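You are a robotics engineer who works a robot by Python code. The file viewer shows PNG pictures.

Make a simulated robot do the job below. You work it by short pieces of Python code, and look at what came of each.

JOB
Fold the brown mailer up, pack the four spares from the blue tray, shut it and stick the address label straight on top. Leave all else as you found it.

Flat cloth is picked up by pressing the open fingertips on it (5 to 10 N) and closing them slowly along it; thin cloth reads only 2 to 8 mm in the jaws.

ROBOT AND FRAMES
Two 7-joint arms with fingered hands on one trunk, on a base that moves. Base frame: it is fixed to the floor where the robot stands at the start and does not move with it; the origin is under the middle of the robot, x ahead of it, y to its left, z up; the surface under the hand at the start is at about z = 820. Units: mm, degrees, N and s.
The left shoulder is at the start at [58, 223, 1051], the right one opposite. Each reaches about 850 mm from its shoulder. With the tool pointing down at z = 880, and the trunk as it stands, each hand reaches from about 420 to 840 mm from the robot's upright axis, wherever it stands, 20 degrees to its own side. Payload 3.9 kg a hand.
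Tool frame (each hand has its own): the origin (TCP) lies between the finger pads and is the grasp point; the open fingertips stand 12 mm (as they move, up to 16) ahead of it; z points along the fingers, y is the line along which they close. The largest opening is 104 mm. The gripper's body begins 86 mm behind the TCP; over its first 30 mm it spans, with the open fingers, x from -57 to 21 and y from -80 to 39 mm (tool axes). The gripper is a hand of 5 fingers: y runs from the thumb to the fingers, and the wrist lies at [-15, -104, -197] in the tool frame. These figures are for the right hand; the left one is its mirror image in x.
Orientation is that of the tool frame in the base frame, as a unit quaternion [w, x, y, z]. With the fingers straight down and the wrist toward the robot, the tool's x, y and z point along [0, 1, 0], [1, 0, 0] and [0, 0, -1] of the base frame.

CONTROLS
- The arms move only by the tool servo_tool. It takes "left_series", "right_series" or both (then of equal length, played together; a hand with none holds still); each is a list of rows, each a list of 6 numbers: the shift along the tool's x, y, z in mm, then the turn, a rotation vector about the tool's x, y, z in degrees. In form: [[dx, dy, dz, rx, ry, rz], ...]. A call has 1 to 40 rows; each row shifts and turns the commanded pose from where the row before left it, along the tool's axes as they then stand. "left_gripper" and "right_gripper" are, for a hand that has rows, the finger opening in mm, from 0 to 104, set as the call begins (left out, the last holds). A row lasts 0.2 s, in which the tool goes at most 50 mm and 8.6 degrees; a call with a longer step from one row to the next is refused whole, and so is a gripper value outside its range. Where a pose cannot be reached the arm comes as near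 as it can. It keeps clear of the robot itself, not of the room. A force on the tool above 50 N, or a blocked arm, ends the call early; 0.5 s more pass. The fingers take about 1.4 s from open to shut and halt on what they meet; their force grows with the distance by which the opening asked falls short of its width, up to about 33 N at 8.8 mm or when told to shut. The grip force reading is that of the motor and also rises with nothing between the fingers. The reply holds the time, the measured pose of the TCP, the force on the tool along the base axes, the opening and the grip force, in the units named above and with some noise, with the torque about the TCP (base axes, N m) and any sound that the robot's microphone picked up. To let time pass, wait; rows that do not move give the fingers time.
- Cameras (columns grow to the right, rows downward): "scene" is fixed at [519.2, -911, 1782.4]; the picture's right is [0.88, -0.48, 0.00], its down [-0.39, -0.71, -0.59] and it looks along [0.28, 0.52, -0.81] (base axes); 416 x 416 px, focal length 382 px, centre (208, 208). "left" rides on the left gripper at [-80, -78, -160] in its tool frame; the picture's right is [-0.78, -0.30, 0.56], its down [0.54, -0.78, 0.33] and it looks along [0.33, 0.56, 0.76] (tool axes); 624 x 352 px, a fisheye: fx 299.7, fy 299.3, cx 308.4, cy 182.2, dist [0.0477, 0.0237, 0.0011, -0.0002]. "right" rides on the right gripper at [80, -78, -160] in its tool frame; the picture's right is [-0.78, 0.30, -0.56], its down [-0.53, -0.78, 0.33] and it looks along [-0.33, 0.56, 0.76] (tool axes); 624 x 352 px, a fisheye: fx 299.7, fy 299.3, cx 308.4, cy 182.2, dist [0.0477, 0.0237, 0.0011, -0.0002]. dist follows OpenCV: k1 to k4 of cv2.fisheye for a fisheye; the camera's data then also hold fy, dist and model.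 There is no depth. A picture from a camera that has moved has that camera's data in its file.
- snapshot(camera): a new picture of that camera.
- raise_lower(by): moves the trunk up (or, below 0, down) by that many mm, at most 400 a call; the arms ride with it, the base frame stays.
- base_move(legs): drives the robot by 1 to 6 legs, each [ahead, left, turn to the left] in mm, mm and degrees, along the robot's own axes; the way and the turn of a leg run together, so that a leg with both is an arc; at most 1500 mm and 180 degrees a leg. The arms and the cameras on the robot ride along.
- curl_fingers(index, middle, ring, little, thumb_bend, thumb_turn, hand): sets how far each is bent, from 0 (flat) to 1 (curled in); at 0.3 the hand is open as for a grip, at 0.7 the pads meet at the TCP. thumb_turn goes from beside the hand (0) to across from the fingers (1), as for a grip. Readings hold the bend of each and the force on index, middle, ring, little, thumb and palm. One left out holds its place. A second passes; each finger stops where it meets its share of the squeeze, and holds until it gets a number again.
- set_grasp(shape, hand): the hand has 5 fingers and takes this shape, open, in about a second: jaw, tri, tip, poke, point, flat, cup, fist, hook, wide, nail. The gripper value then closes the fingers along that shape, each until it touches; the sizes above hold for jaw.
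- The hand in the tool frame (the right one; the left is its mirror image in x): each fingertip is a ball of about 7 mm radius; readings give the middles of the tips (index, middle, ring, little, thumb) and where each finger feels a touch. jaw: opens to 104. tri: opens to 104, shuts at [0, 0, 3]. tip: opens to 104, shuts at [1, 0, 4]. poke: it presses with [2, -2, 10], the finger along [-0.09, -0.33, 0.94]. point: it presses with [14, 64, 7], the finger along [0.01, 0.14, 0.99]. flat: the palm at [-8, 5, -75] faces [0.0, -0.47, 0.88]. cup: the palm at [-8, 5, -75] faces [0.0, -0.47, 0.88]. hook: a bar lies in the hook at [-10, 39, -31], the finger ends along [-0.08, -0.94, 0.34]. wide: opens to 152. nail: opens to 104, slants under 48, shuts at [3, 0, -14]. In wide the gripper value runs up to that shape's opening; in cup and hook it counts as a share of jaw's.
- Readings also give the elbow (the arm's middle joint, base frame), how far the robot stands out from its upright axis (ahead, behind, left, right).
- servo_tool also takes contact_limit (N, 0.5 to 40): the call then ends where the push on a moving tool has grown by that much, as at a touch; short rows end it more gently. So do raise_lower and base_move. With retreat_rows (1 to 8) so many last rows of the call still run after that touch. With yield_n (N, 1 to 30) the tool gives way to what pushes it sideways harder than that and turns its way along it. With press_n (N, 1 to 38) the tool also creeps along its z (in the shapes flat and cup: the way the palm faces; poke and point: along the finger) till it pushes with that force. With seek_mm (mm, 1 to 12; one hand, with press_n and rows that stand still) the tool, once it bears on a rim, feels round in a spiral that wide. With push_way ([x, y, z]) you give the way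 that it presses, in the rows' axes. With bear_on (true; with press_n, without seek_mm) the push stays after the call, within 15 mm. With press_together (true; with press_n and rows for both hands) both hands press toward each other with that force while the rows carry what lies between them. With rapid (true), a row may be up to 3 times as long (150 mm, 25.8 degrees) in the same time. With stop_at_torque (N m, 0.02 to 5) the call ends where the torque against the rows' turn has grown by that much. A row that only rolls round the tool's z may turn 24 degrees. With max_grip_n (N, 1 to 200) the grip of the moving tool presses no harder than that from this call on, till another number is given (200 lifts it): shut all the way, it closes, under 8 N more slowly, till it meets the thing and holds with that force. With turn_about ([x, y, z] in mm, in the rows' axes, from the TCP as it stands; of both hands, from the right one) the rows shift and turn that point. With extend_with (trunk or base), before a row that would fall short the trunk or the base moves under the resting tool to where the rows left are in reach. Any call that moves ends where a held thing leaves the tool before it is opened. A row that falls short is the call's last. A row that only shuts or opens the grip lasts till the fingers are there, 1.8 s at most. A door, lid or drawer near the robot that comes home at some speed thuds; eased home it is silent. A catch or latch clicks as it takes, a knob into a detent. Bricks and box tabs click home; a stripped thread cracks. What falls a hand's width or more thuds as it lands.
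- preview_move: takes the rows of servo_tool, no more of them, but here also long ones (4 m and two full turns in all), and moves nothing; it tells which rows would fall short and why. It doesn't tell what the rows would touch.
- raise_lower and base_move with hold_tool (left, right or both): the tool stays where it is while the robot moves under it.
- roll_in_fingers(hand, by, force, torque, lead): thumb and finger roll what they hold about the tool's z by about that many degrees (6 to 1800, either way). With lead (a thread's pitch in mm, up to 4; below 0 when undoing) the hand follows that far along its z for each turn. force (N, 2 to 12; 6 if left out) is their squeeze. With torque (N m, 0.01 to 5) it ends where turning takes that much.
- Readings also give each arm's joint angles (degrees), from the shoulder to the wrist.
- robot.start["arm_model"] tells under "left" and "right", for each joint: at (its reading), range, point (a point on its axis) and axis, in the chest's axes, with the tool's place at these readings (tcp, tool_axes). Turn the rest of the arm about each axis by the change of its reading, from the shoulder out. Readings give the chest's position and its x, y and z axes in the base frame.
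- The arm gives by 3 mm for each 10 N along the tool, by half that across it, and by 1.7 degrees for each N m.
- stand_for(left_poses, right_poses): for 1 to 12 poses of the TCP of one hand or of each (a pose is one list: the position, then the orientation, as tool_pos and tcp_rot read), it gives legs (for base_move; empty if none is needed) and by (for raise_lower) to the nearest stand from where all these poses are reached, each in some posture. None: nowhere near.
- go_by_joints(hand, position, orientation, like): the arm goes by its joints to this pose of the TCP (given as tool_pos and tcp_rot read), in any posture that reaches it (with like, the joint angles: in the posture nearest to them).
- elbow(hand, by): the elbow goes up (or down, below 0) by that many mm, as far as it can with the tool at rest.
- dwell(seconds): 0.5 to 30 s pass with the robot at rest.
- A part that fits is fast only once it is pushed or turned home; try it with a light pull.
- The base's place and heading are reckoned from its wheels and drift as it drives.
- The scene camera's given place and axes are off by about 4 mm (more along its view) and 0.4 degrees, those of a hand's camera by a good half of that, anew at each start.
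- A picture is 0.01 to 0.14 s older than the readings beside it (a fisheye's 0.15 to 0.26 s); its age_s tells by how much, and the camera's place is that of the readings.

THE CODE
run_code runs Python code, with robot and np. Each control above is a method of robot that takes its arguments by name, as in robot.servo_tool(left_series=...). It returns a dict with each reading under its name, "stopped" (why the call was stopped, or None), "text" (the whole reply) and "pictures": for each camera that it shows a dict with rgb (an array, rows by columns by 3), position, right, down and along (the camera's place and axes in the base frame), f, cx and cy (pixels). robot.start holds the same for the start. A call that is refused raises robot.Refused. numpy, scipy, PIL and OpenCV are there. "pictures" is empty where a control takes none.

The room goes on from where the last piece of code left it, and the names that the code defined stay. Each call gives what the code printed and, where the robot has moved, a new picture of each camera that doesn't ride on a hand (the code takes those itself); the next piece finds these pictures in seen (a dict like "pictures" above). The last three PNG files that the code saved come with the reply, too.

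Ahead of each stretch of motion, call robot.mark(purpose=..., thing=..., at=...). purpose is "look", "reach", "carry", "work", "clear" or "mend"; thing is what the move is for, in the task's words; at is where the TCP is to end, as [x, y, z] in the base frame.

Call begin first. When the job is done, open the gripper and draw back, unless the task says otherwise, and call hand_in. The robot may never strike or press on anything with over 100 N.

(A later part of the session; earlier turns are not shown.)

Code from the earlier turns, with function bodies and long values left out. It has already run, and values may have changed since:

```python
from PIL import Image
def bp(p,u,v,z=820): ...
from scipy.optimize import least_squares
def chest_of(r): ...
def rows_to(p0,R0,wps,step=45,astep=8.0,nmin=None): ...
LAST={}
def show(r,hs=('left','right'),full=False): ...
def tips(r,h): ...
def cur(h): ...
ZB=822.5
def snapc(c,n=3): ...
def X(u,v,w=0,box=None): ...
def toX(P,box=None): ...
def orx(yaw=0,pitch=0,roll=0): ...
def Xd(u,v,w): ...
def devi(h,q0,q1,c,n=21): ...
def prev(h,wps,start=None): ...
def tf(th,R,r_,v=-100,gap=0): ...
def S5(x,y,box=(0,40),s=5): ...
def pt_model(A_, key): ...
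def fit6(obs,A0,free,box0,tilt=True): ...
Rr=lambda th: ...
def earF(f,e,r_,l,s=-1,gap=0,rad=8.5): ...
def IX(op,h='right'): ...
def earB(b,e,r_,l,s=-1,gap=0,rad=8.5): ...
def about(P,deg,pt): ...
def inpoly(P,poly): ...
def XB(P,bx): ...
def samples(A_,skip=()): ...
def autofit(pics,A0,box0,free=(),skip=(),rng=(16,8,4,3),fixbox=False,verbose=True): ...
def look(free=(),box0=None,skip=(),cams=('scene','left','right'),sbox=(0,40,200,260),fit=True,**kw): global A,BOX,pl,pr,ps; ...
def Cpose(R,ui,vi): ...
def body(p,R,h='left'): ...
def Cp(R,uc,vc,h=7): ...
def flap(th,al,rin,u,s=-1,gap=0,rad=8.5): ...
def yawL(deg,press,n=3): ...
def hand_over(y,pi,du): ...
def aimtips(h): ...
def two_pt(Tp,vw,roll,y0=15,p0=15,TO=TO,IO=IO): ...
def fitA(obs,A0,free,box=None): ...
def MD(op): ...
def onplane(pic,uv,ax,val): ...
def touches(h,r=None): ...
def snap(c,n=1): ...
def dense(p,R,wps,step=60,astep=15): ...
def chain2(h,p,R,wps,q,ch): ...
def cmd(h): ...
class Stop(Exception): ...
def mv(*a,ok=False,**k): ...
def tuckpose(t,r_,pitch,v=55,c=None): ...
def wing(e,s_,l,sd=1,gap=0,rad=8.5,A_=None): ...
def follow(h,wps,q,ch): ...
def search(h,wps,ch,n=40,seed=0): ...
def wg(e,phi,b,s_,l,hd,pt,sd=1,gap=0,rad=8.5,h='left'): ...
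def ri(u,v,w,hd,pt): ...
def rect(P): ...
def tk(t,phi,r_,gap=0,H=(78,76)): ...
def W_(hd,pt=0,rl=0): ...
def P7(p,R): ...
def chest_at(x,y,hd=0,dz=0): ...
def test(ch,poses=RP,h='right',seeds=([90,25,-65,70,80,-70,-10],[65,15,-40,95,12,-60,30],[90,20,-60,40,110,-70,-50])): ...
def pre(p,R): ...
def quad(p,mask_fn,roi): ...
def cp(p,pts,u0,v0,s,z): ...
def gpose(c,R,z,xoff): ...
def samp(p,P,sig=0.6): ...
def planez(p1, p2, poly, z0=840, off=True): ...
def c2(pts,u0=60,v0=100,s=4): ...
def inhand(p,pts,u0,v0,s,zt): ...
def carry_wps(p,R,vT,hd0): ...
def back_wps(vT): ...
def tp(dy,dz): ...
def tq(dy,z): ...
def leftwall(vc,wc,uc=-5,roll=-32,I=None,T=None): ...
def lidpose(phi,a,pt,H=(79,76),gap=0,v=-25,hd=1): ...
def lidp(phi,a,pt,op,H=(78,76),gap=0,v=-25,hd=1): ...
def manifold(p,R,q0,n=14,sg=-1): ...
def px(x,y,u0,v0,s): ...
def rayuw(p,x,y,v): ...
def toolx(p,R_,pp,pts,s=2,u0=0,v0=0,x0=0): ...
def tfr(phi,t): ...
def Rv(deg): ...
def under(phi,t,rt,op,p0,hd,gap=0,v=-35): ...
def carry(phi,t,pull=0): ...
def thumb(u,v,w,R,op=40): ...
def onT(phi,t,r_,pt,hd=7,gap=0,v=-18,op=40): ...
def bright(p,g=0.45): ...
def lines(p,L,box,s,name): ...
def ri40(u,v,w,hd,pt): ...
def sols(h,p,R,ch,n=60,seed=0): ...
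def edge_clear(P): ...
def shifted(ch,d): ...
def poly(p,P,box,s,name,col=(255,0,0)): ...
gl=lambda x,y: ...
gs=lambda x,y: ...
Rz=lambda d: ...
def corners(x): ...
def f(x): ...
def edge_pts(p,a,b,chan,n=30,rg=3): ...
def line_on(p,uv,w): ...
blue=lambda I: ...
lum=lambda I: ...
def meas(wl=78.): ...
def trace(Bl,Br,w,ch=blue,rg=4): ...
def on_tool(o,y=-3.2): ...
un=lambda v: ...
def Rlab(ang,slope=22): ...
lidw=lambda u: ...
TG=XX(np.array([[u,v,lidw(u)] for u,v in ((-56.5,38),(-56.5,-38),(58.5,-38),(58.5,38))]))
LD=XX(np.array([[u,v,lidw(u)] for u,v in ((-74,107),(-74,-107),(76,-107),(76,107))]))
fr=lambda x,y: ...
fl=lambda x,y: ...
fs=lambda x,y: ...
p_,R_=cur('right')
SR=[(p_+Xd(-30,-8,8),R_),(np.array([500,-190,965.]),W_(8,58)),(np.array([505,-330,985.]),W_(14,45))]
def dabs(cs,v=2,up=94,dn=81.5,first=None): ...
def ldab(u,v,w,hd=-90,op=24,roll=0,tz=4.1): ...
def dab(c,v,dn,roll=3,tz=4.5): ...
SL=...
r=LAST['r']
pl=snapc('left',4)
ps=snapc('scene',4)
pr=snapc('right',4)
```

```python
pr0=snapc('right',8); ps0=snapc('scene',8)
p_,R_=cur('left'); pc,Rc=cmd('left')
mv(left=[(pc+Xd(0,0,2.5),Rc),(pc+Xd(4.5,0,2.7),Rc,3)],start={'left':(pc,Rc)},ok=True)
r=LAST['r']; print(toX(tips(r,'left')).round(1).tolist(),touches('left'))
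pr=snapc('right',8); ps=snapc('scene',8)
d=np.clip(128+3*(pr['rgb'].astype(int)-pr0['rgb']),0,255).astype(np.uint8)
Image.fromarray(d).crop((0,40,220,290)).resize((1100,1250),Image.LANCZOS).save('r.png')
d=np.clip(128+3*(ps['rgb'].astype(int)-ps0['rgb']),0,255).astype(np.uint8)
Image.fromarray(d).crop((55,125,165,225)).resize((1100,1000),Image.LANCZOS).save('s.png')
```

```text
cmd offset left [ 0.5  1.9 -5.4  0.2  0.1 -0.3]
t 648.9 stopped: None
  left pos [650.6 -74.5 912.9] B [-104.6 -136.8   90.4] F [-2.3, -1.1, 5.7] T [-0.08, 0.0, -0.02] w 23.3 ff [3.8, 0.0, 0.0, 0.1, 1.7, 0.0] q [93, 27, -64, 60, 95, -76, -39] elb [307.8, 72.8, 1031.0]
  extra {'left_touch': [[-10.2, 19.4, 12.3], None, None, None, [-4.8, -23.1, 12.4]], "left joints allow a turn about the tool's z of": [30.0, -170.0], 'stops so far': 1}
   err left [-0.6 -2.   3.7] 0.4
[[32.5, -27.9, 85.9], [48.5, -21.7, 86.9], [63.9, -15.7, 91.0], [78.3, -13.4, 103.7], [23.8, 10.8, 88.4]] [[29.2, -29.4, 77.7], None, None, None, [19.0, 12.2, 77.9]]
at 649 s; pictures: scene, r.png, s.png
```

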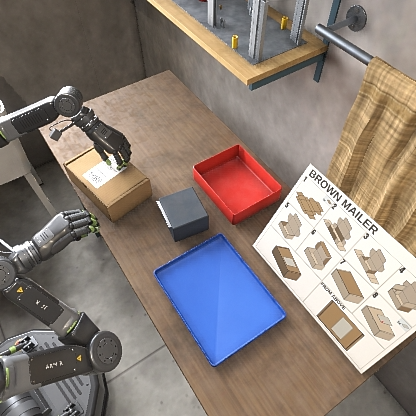

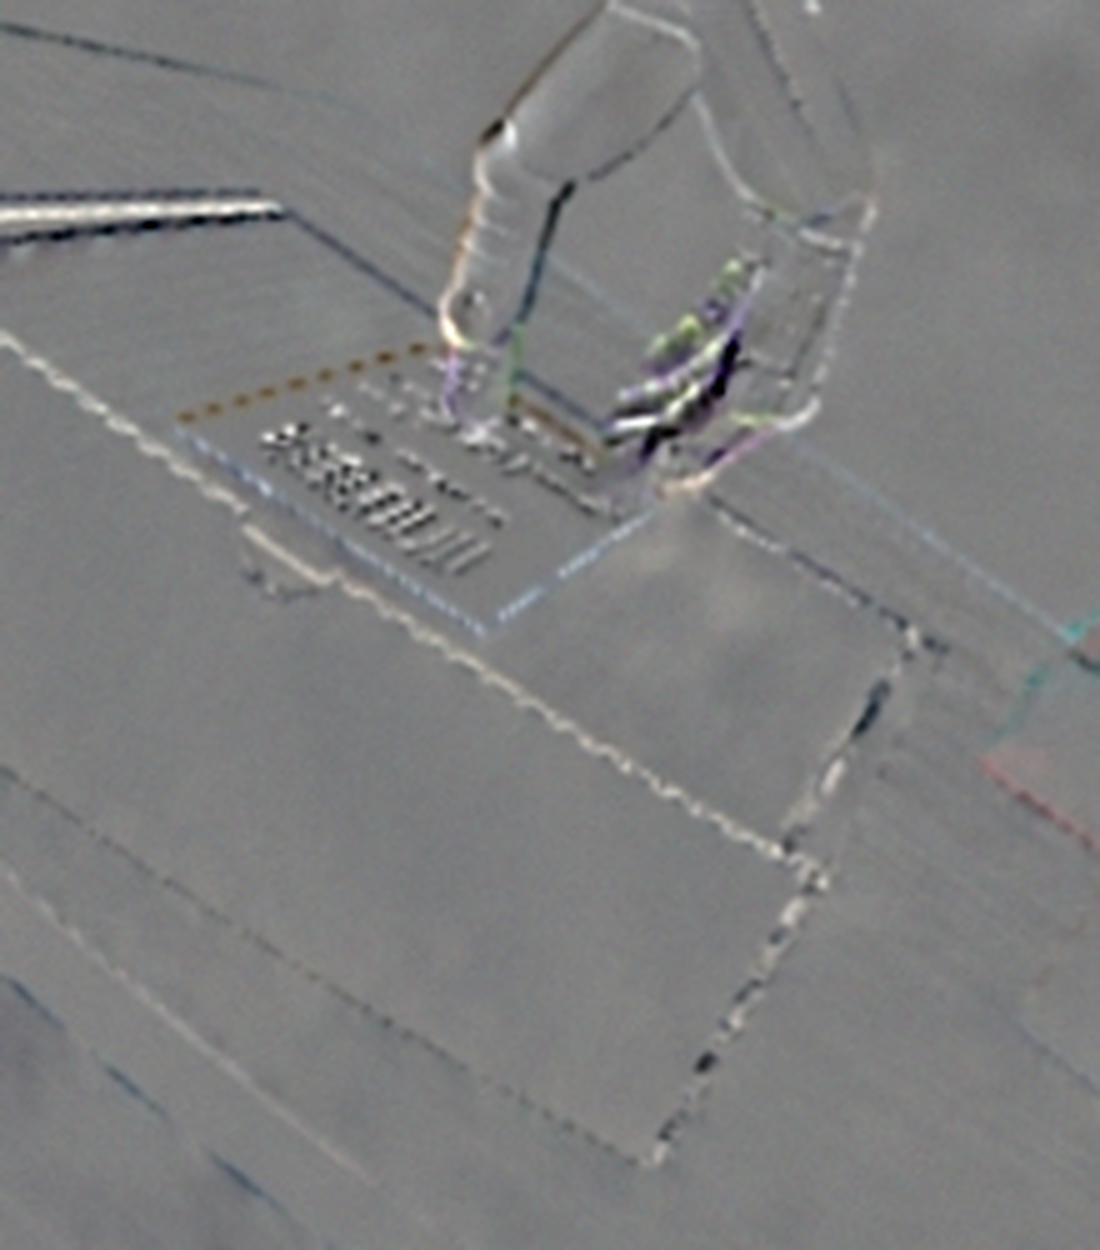

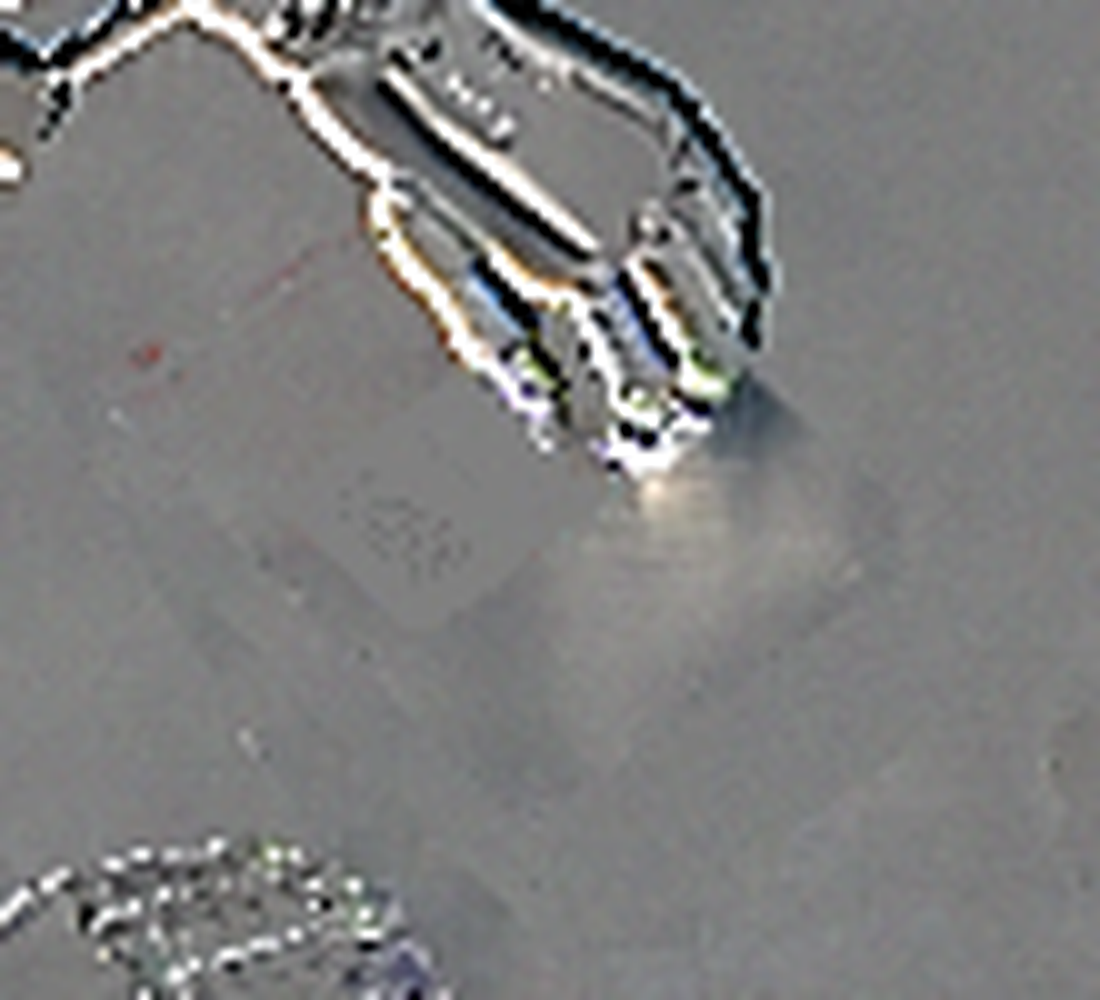

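```python
p_,R_=cur('left')
S=[(p_+[0,0,12],R_),ldab(45,85,150,-62)]
robot.mark(purpose='clear',thing='labelled mailer',at=X(-60,200,200).round().tolist())
mv(left=S,start={'left':cmd('left')},ok=True)
pl=snapc('left',8); ps=snapc('scene',8); pr=snapc('right',6)
lw=lambda u:76.3+u*0.03
def trace2(a,b,ch,rg=4):
    a=np.array([*a,lw(a[0])]); b=np.array([*b,lw(b[0])]); uv=edge_pts(pl,a+(b-a)*.08,a+(b-a)*.92,ch,rg=rg)
    P=toX(np.array([bp(pl,u,v,ZB+77) for u,v in uv]))
    P=toX(np.array([bp(pl,u,v,ZB+lw(q[0])) for (u,v),q in zip(uv,P)]))[:,:2]
    for k in range(2):
        c=P.mean(0); d=np.linalg.svd(P-c)[2][0]; d*=np.sign(d[np.argmax(np.abs(d))]); e=(P-c)@[-d[1],d[0]]
        if k==0: P=P[np.abs(e)<max(.3,1.5*e.std())]
    return c.round(1),round(np.degrees(np.arctan2(-d[0],d[1]) if abs(d[1])>.7 else np.arctan2(d[1],d[0])),2),len(P),e.std().round(2)
for n,a,b,c in (('label far',(56,40),(56,-36),blue),('label near',(-58.5,40),(-58.5,-36),blue),('label left',(-58,40),(56,40),blue),('label right',(-58,-36.5),(56,-36.5),blue),('lid back',(76,80),(76,-100),lum),('lid front',(-74,100),(-74,-100),lum),('lid left',(-70,107),(60,107),lum),('lid right',(-20,-108),(70,-108),lum)):
    print(n,trace2(a,b,c,rg=3))
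poly(pl,[],(200,0,624,352),3,'l.png'); poly(ps,[],(45,115,175,235),8,'s.png'); poly(pr,[],(0,40,220,290),5,'r.png')
```

```text
cmd offset left [ 0.5  2.3 -4.2 -0.3 -0.9 -0.6]
t 650.1 stopped: None
  left pos [643.5  19.6 979.1] B [-103.3  -42.4  156.6] F [0.1, 0.3, -0.5] T [-0.03, 0.01, -0.01] w 22.8 ff [0.0, 0.0, 0.1, 0.0, 0.1, 0.0] q [101, 32, -64, 54, 94, -82, -30] elb [289.8, 90.6, 1068.5]
  extra {"left joints allow a turn about the tool's z of": [20.0, -140.0], 'stops so far': 1}
   err left [ 1.8 -1.5  2.6] 1.5
label far (array([55.6,  2. ]), np.float64(0.74), 30, np.float64(0.14))
label near (array([-60. ,   1.1]), np.float64(0.95), 26, np.float64(0.16))
label left (array([-0.6, 39.4]), np.float64(0.96), 28, np.float64(0.16))
label right (array([ -1.3, -38.1]), np.float64(0.92), 27, np.float64(0.22))
lid back (array([76.6, -9.8]), np.float64(-0.47), 29, np.float64(0.12))
lid front (array([-73.8,   7.1]), np.float64(0.01), 25, np.float64(0.11))
lid left (array([ -3.3, 106.3]), np.float64(0.02), 22, np.float64(0.09))
lid right (array([  25.1, -108.6]), np.float64(-0.5), 30, np.float64(0.12))
at 650 s; pictures: scene, l.png, s.png, r.png
```

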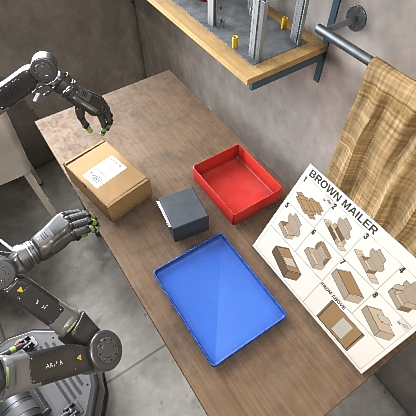

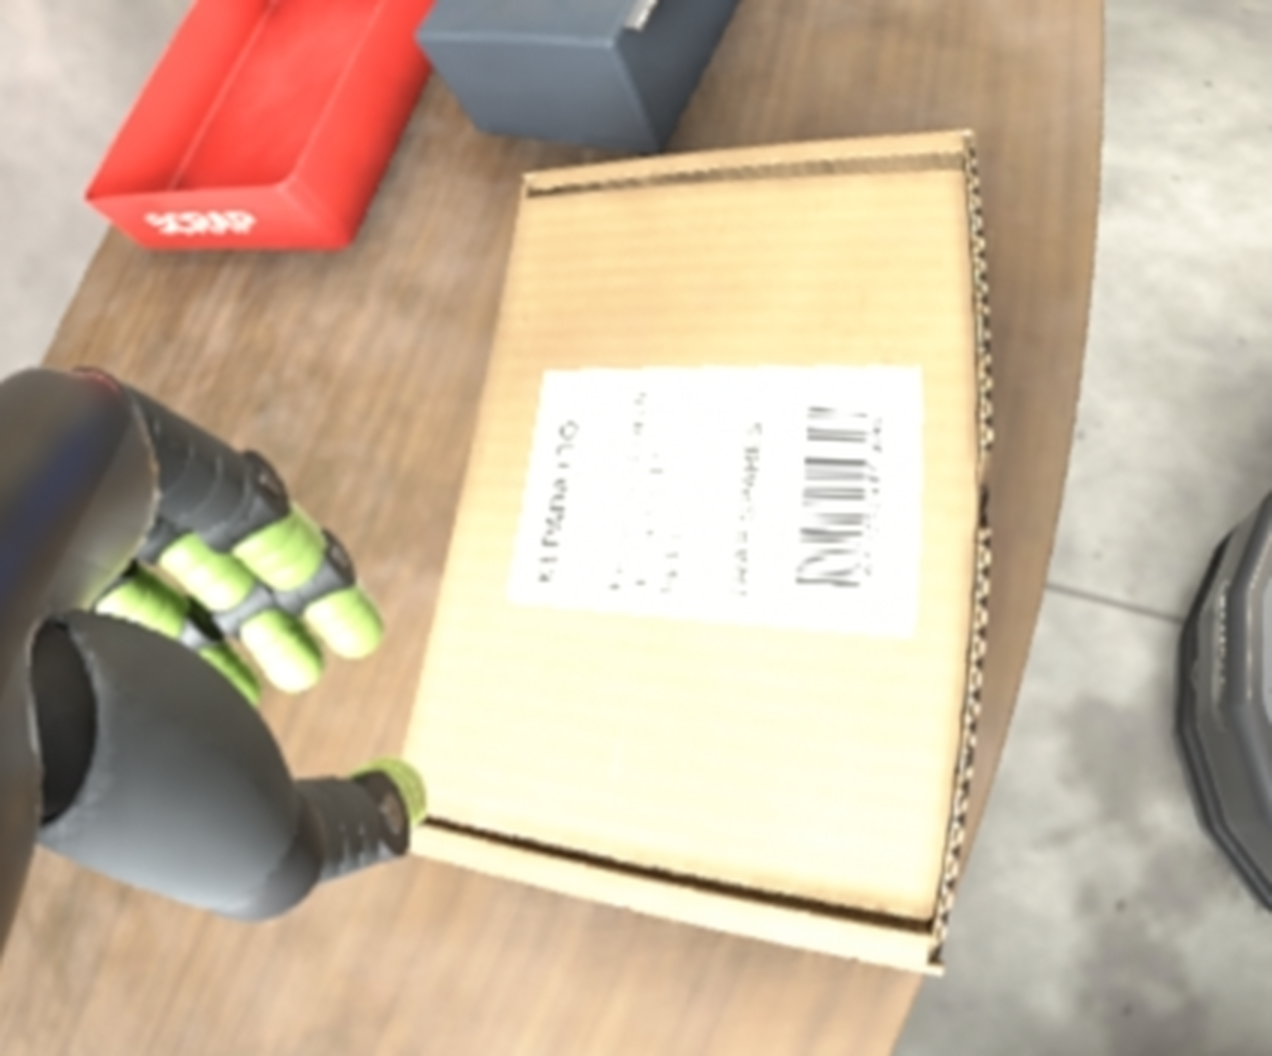

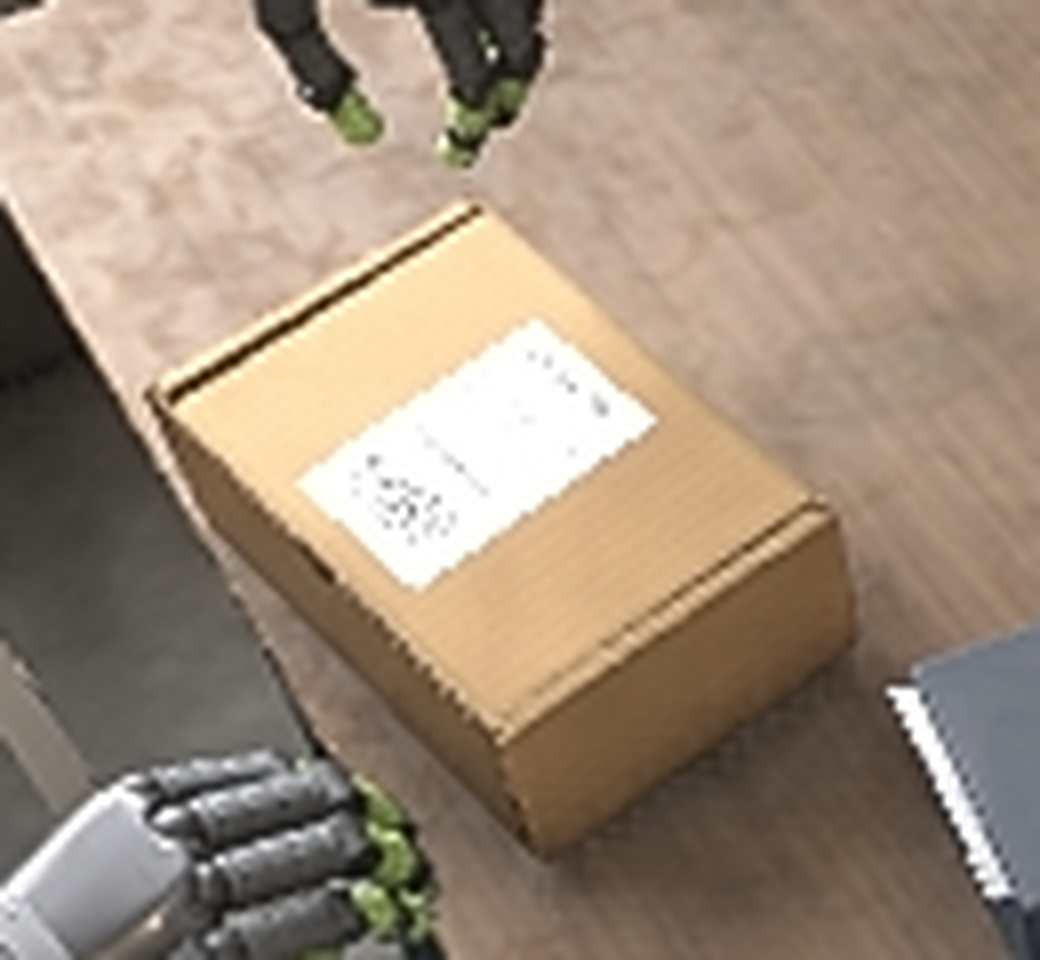

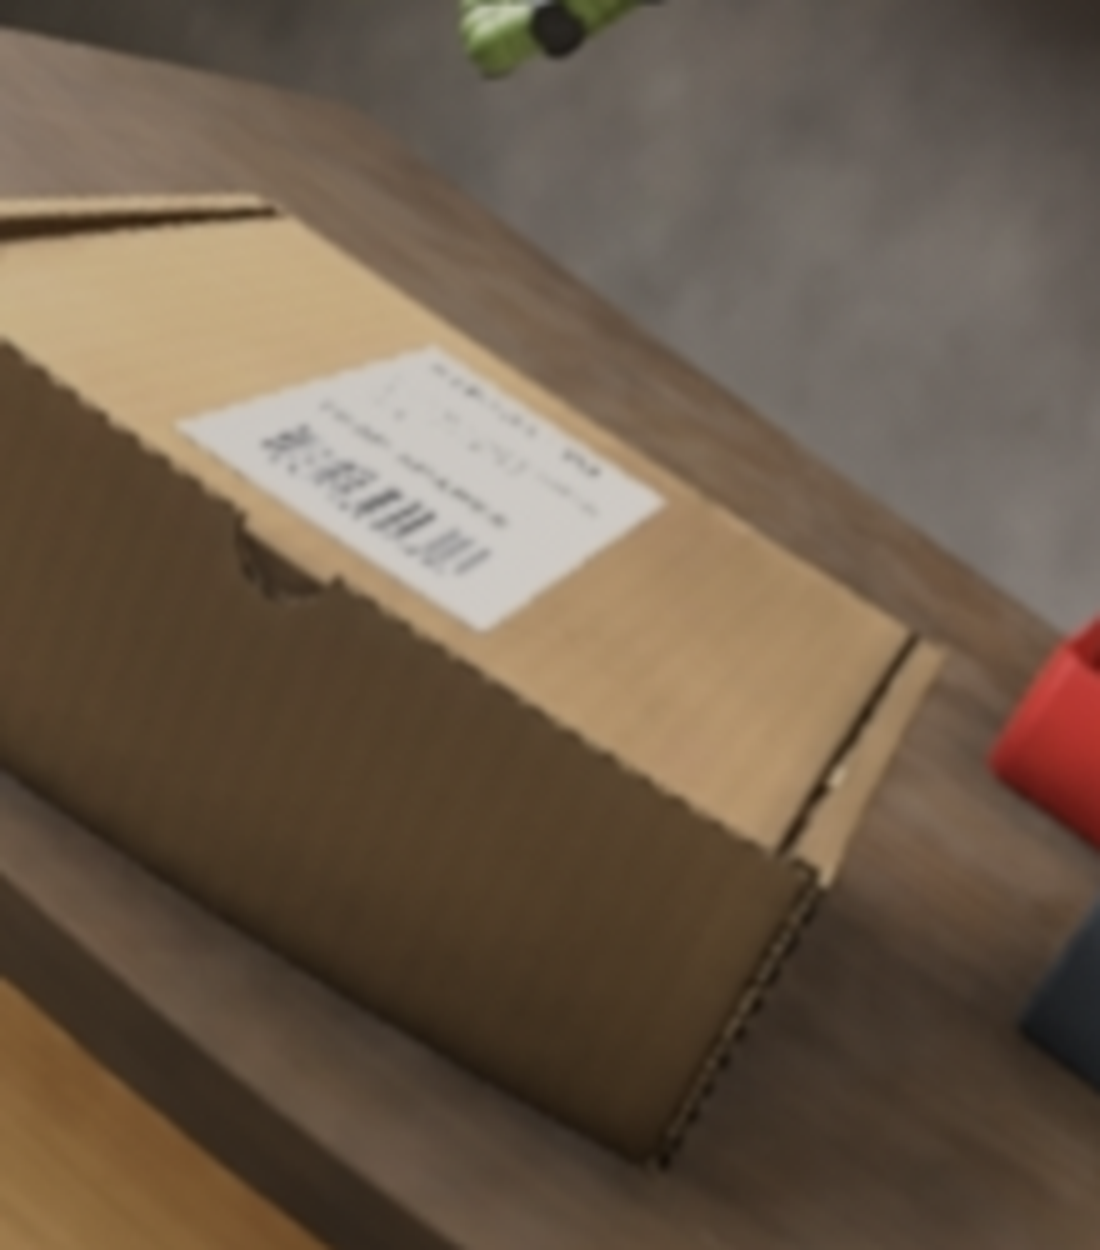

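```python
S=[(np.array([570,70,1015.]),W_(-28,8,-8)),(np.array([490,75,1030.]),W_(-8,15,-12))]
pL,RL_=cur('left'); rows=rows_to(pL,RL_,S); t=robot.preview_move(left_series=rows)['text']; print(t)
chain2('left',pL,RL_,S,np.array(LAST['r']['left_joint angles']),chest_of(LAST['r']))
if 'every row is in reach' in t:
    robot.mark(purpose='clear',thing='labelled mailer',at=S[-1][0].tolist())
    show(robot.servo_tool(left_series=rows,right_series=[[0.]*6]*len(rows),left_gripper=90,right_gripper=90))
    psA=snapc('scene',6); show(robot.dwell(seconds=4)); ps=snapc('scene',6); pl=snapc('left',4)
    print('change on the mailer in 4 s',np.abs(ps['rgb'][135:225,60:155].astype(int)-psA['rgb'][135:225,60:155]).max())
    s0=robot.start['pictures']['scene']['rgb']
    Image.fromarray(np.hstack([s0,ps['rgb']])).resize((1664,832),Image.LANCZOS).save('s.png')
    Image.fromarray(pl['rgb']).resize((1248,704),Image.LANCZOS).save('l.png')
```

```text
every row is in reach
left fingertips at the last pose, as now bent (base frame): [[506.0, 67.0, 1031.0], [509.0, 83.0, 1027.0], [510.0, 100.0, 1028.0], [512.0, 117.0, 1037.0], [469.0, 76.0, 1021.0]]
0 [ 570.   70. 1015.] [ 97  51 -57  72 101 -79 -18] 0.0 0.0 elb [ 204.  158. 1052.] wr [ 473.  167. 1192.]
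1 [ 490.   75. 1030.] [ 92  73 -55 103  96 -64  13] 0.0 0.0 elb [  82.  194. 1047.] wr [ 346.  144. 1187.]
t 651.8 stopped: None
  left pos [ 488.    74.3 1027.2] B [-253.4   25.8  204.7] F [-0.2, -0.6, -0.1] T [0.04, -0.03, 0.0] w 89.9 ff [0.1, 0.0, 0.1, 0.0, 0.0, 0.1] q [90, 74, -54, 104, 95, -64, 13] elb [78.2, 192.4, 1048.1]
  right pos [ 505.4 -308.1  982. ] B [-269.9 -356.6  159.5] F [0.6, 0.1, -0.3] T [0.0, -0.01, 0.0] w 91.9 ff [0.1, 0.0, 0.0, 0.1, 0.0, 0.0] q [53, 12, -55, 144, -29, -109, 42] elb [401.4, -557.1, 824.3]
  extra {"left joints allow a turn about the tool's z of": [110.0, -180.0], "right joints allow a turn about the tool's z of": [50.0, 0.0], 'stops so far': 1}
t 655.8 stopped: None
  left pos [ 488.2   74.5 1027.1] B [-253.2   26.   204.6] F [-0.2, 0.0, -0.3] T [0.04, -0.02, -0.03] w 89.9 ff [0.0, 0.0, 0.0, 0.0, 0.0, 0.0] q [90, 74, -54, 104, 96, -64, 13] elb [78.2, 192.4, 1048.1]
  right pos [ 505.5 -308.   982. ] B [-269.8 -356.5  159.5] F [0.3, 0.0, -0.5] T [-0.01, -0.02, 0.01] w 91.9 ff [0.1, 0.0, 0.0, 0.1, 0.0, 0.0] q [53, 12, -55, 144, -29, -109, 42] elb [401.4, -557.1, 824.3]
  extra {'left_mean force': [0.01, 0.12, 0.04], 'right_mean force': [-0.12, -0.14, -0.01], 'stops so far': 1}
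change on the mailer in 4 s 148
at 656 s; pictures: scene, s.png, l.png
```

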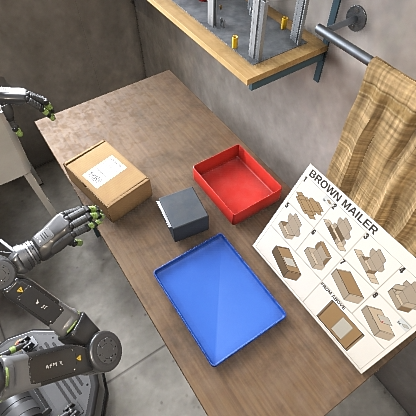

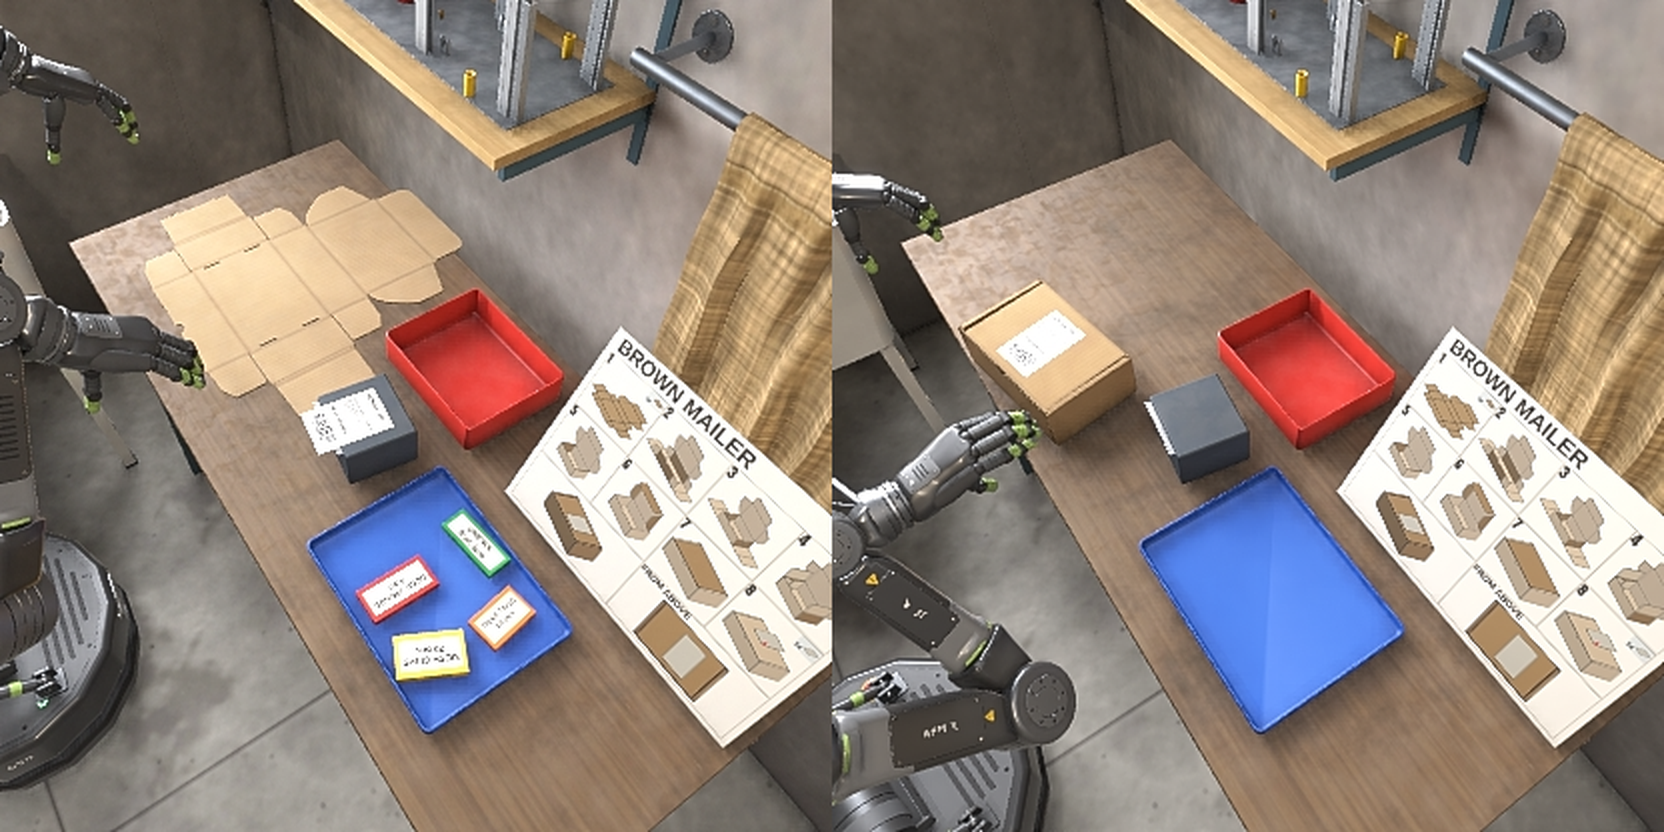

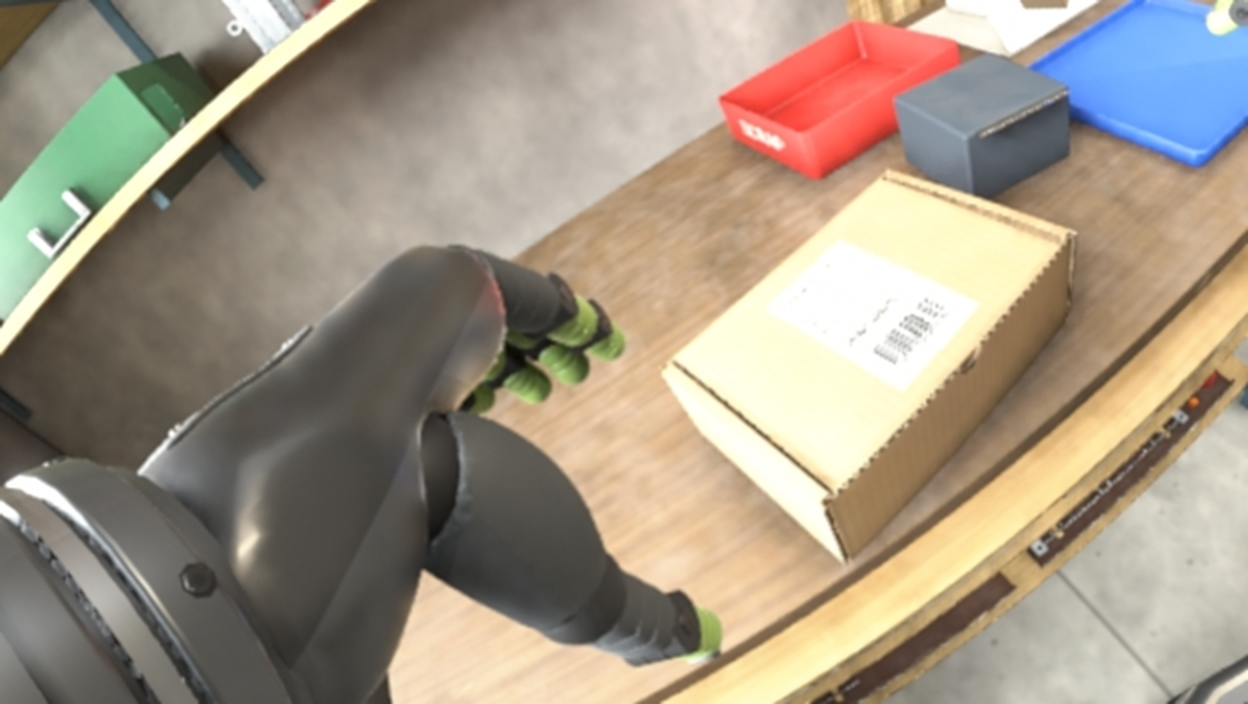

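```python
from PIL import Image
for cam in ["scene","left","right"]:
    r = robot.snapshot(camera=cam)
    p = r["pictures"][cam]
    im = Image.fromarray(np.asarray(p["rgb"]).astype("uint8"))
    k = 3 if cam=="scene" else 2
    im.resize((im.width*k, im.height*k), Image.LANCZOS).save(f"final_{cam}.png")
print(r["text"][:1500])
```

```text
taken
at 656 s; pictures: final_scene.png, final_left.png, final_right.png
```

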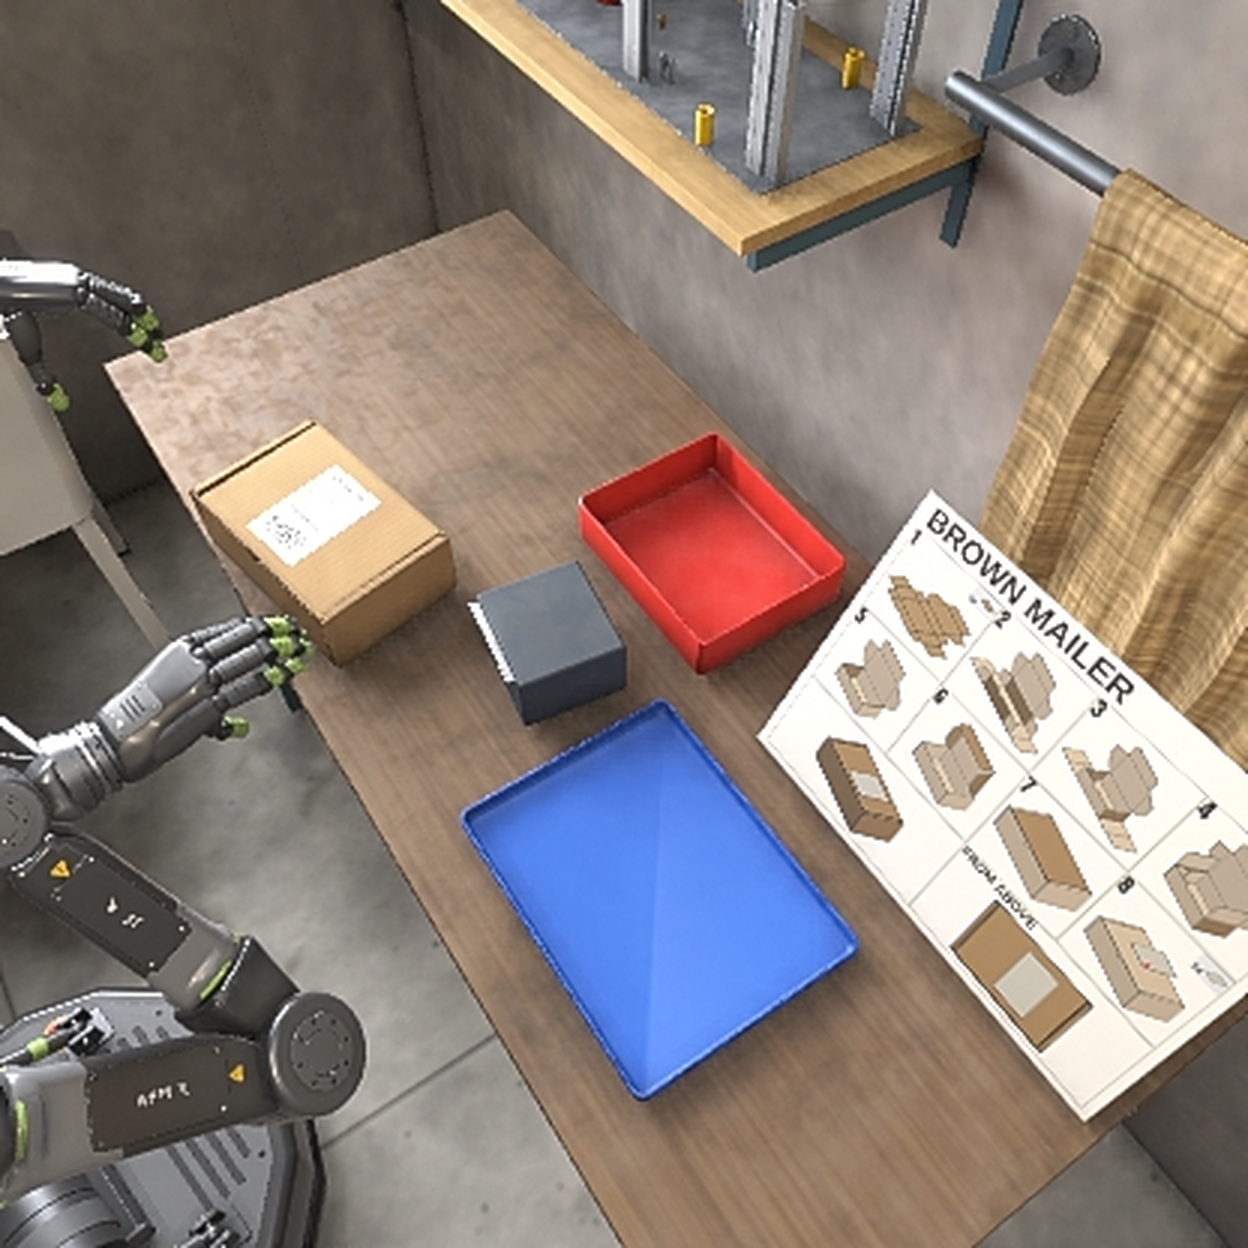

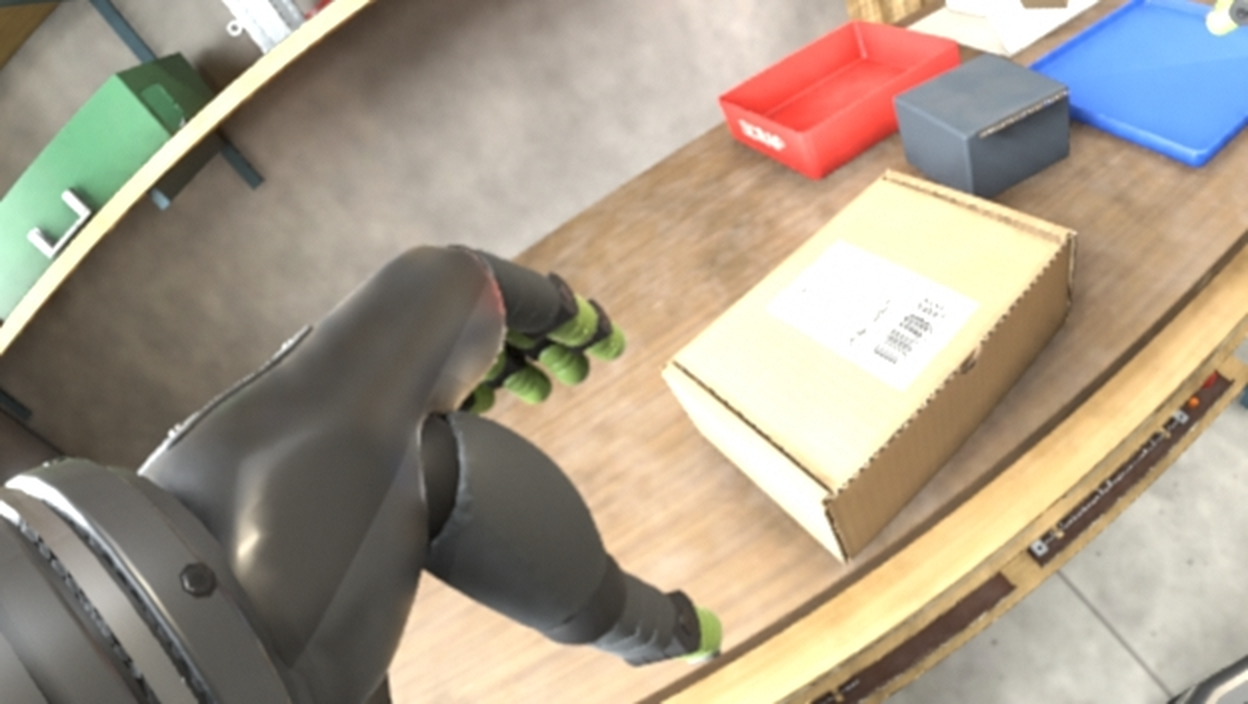

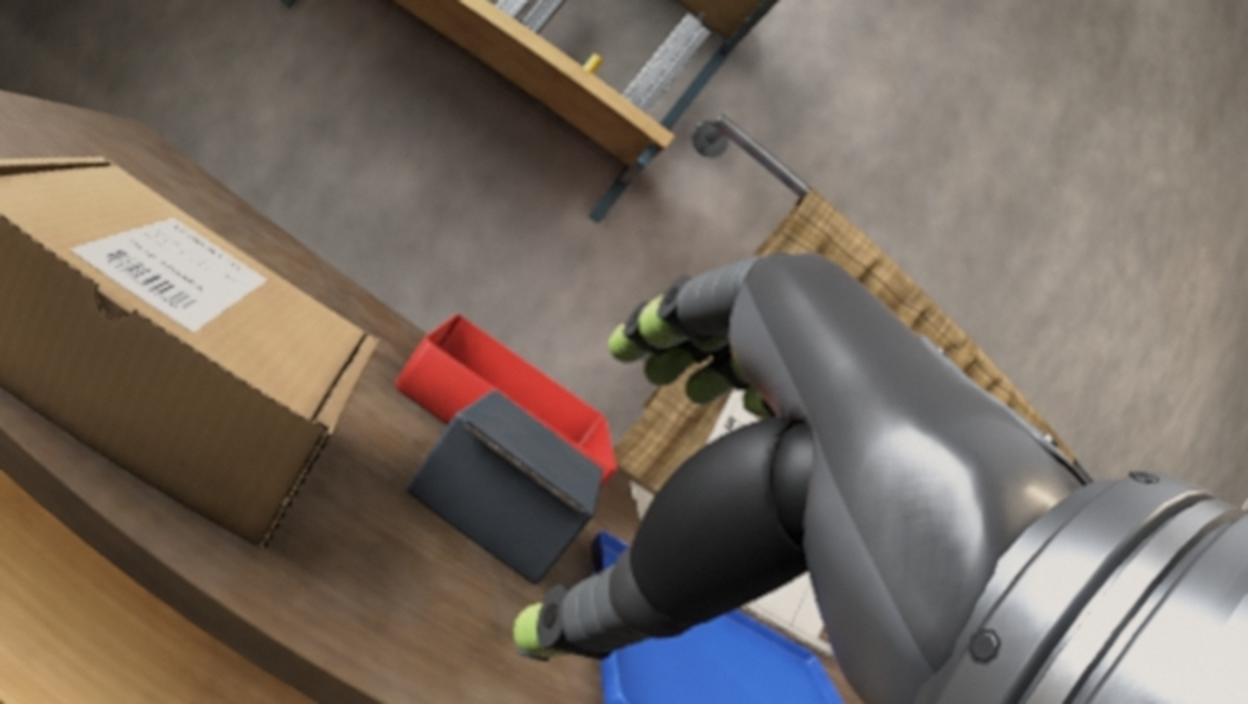

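Request:
hand_in()

```text
Handed in.
```

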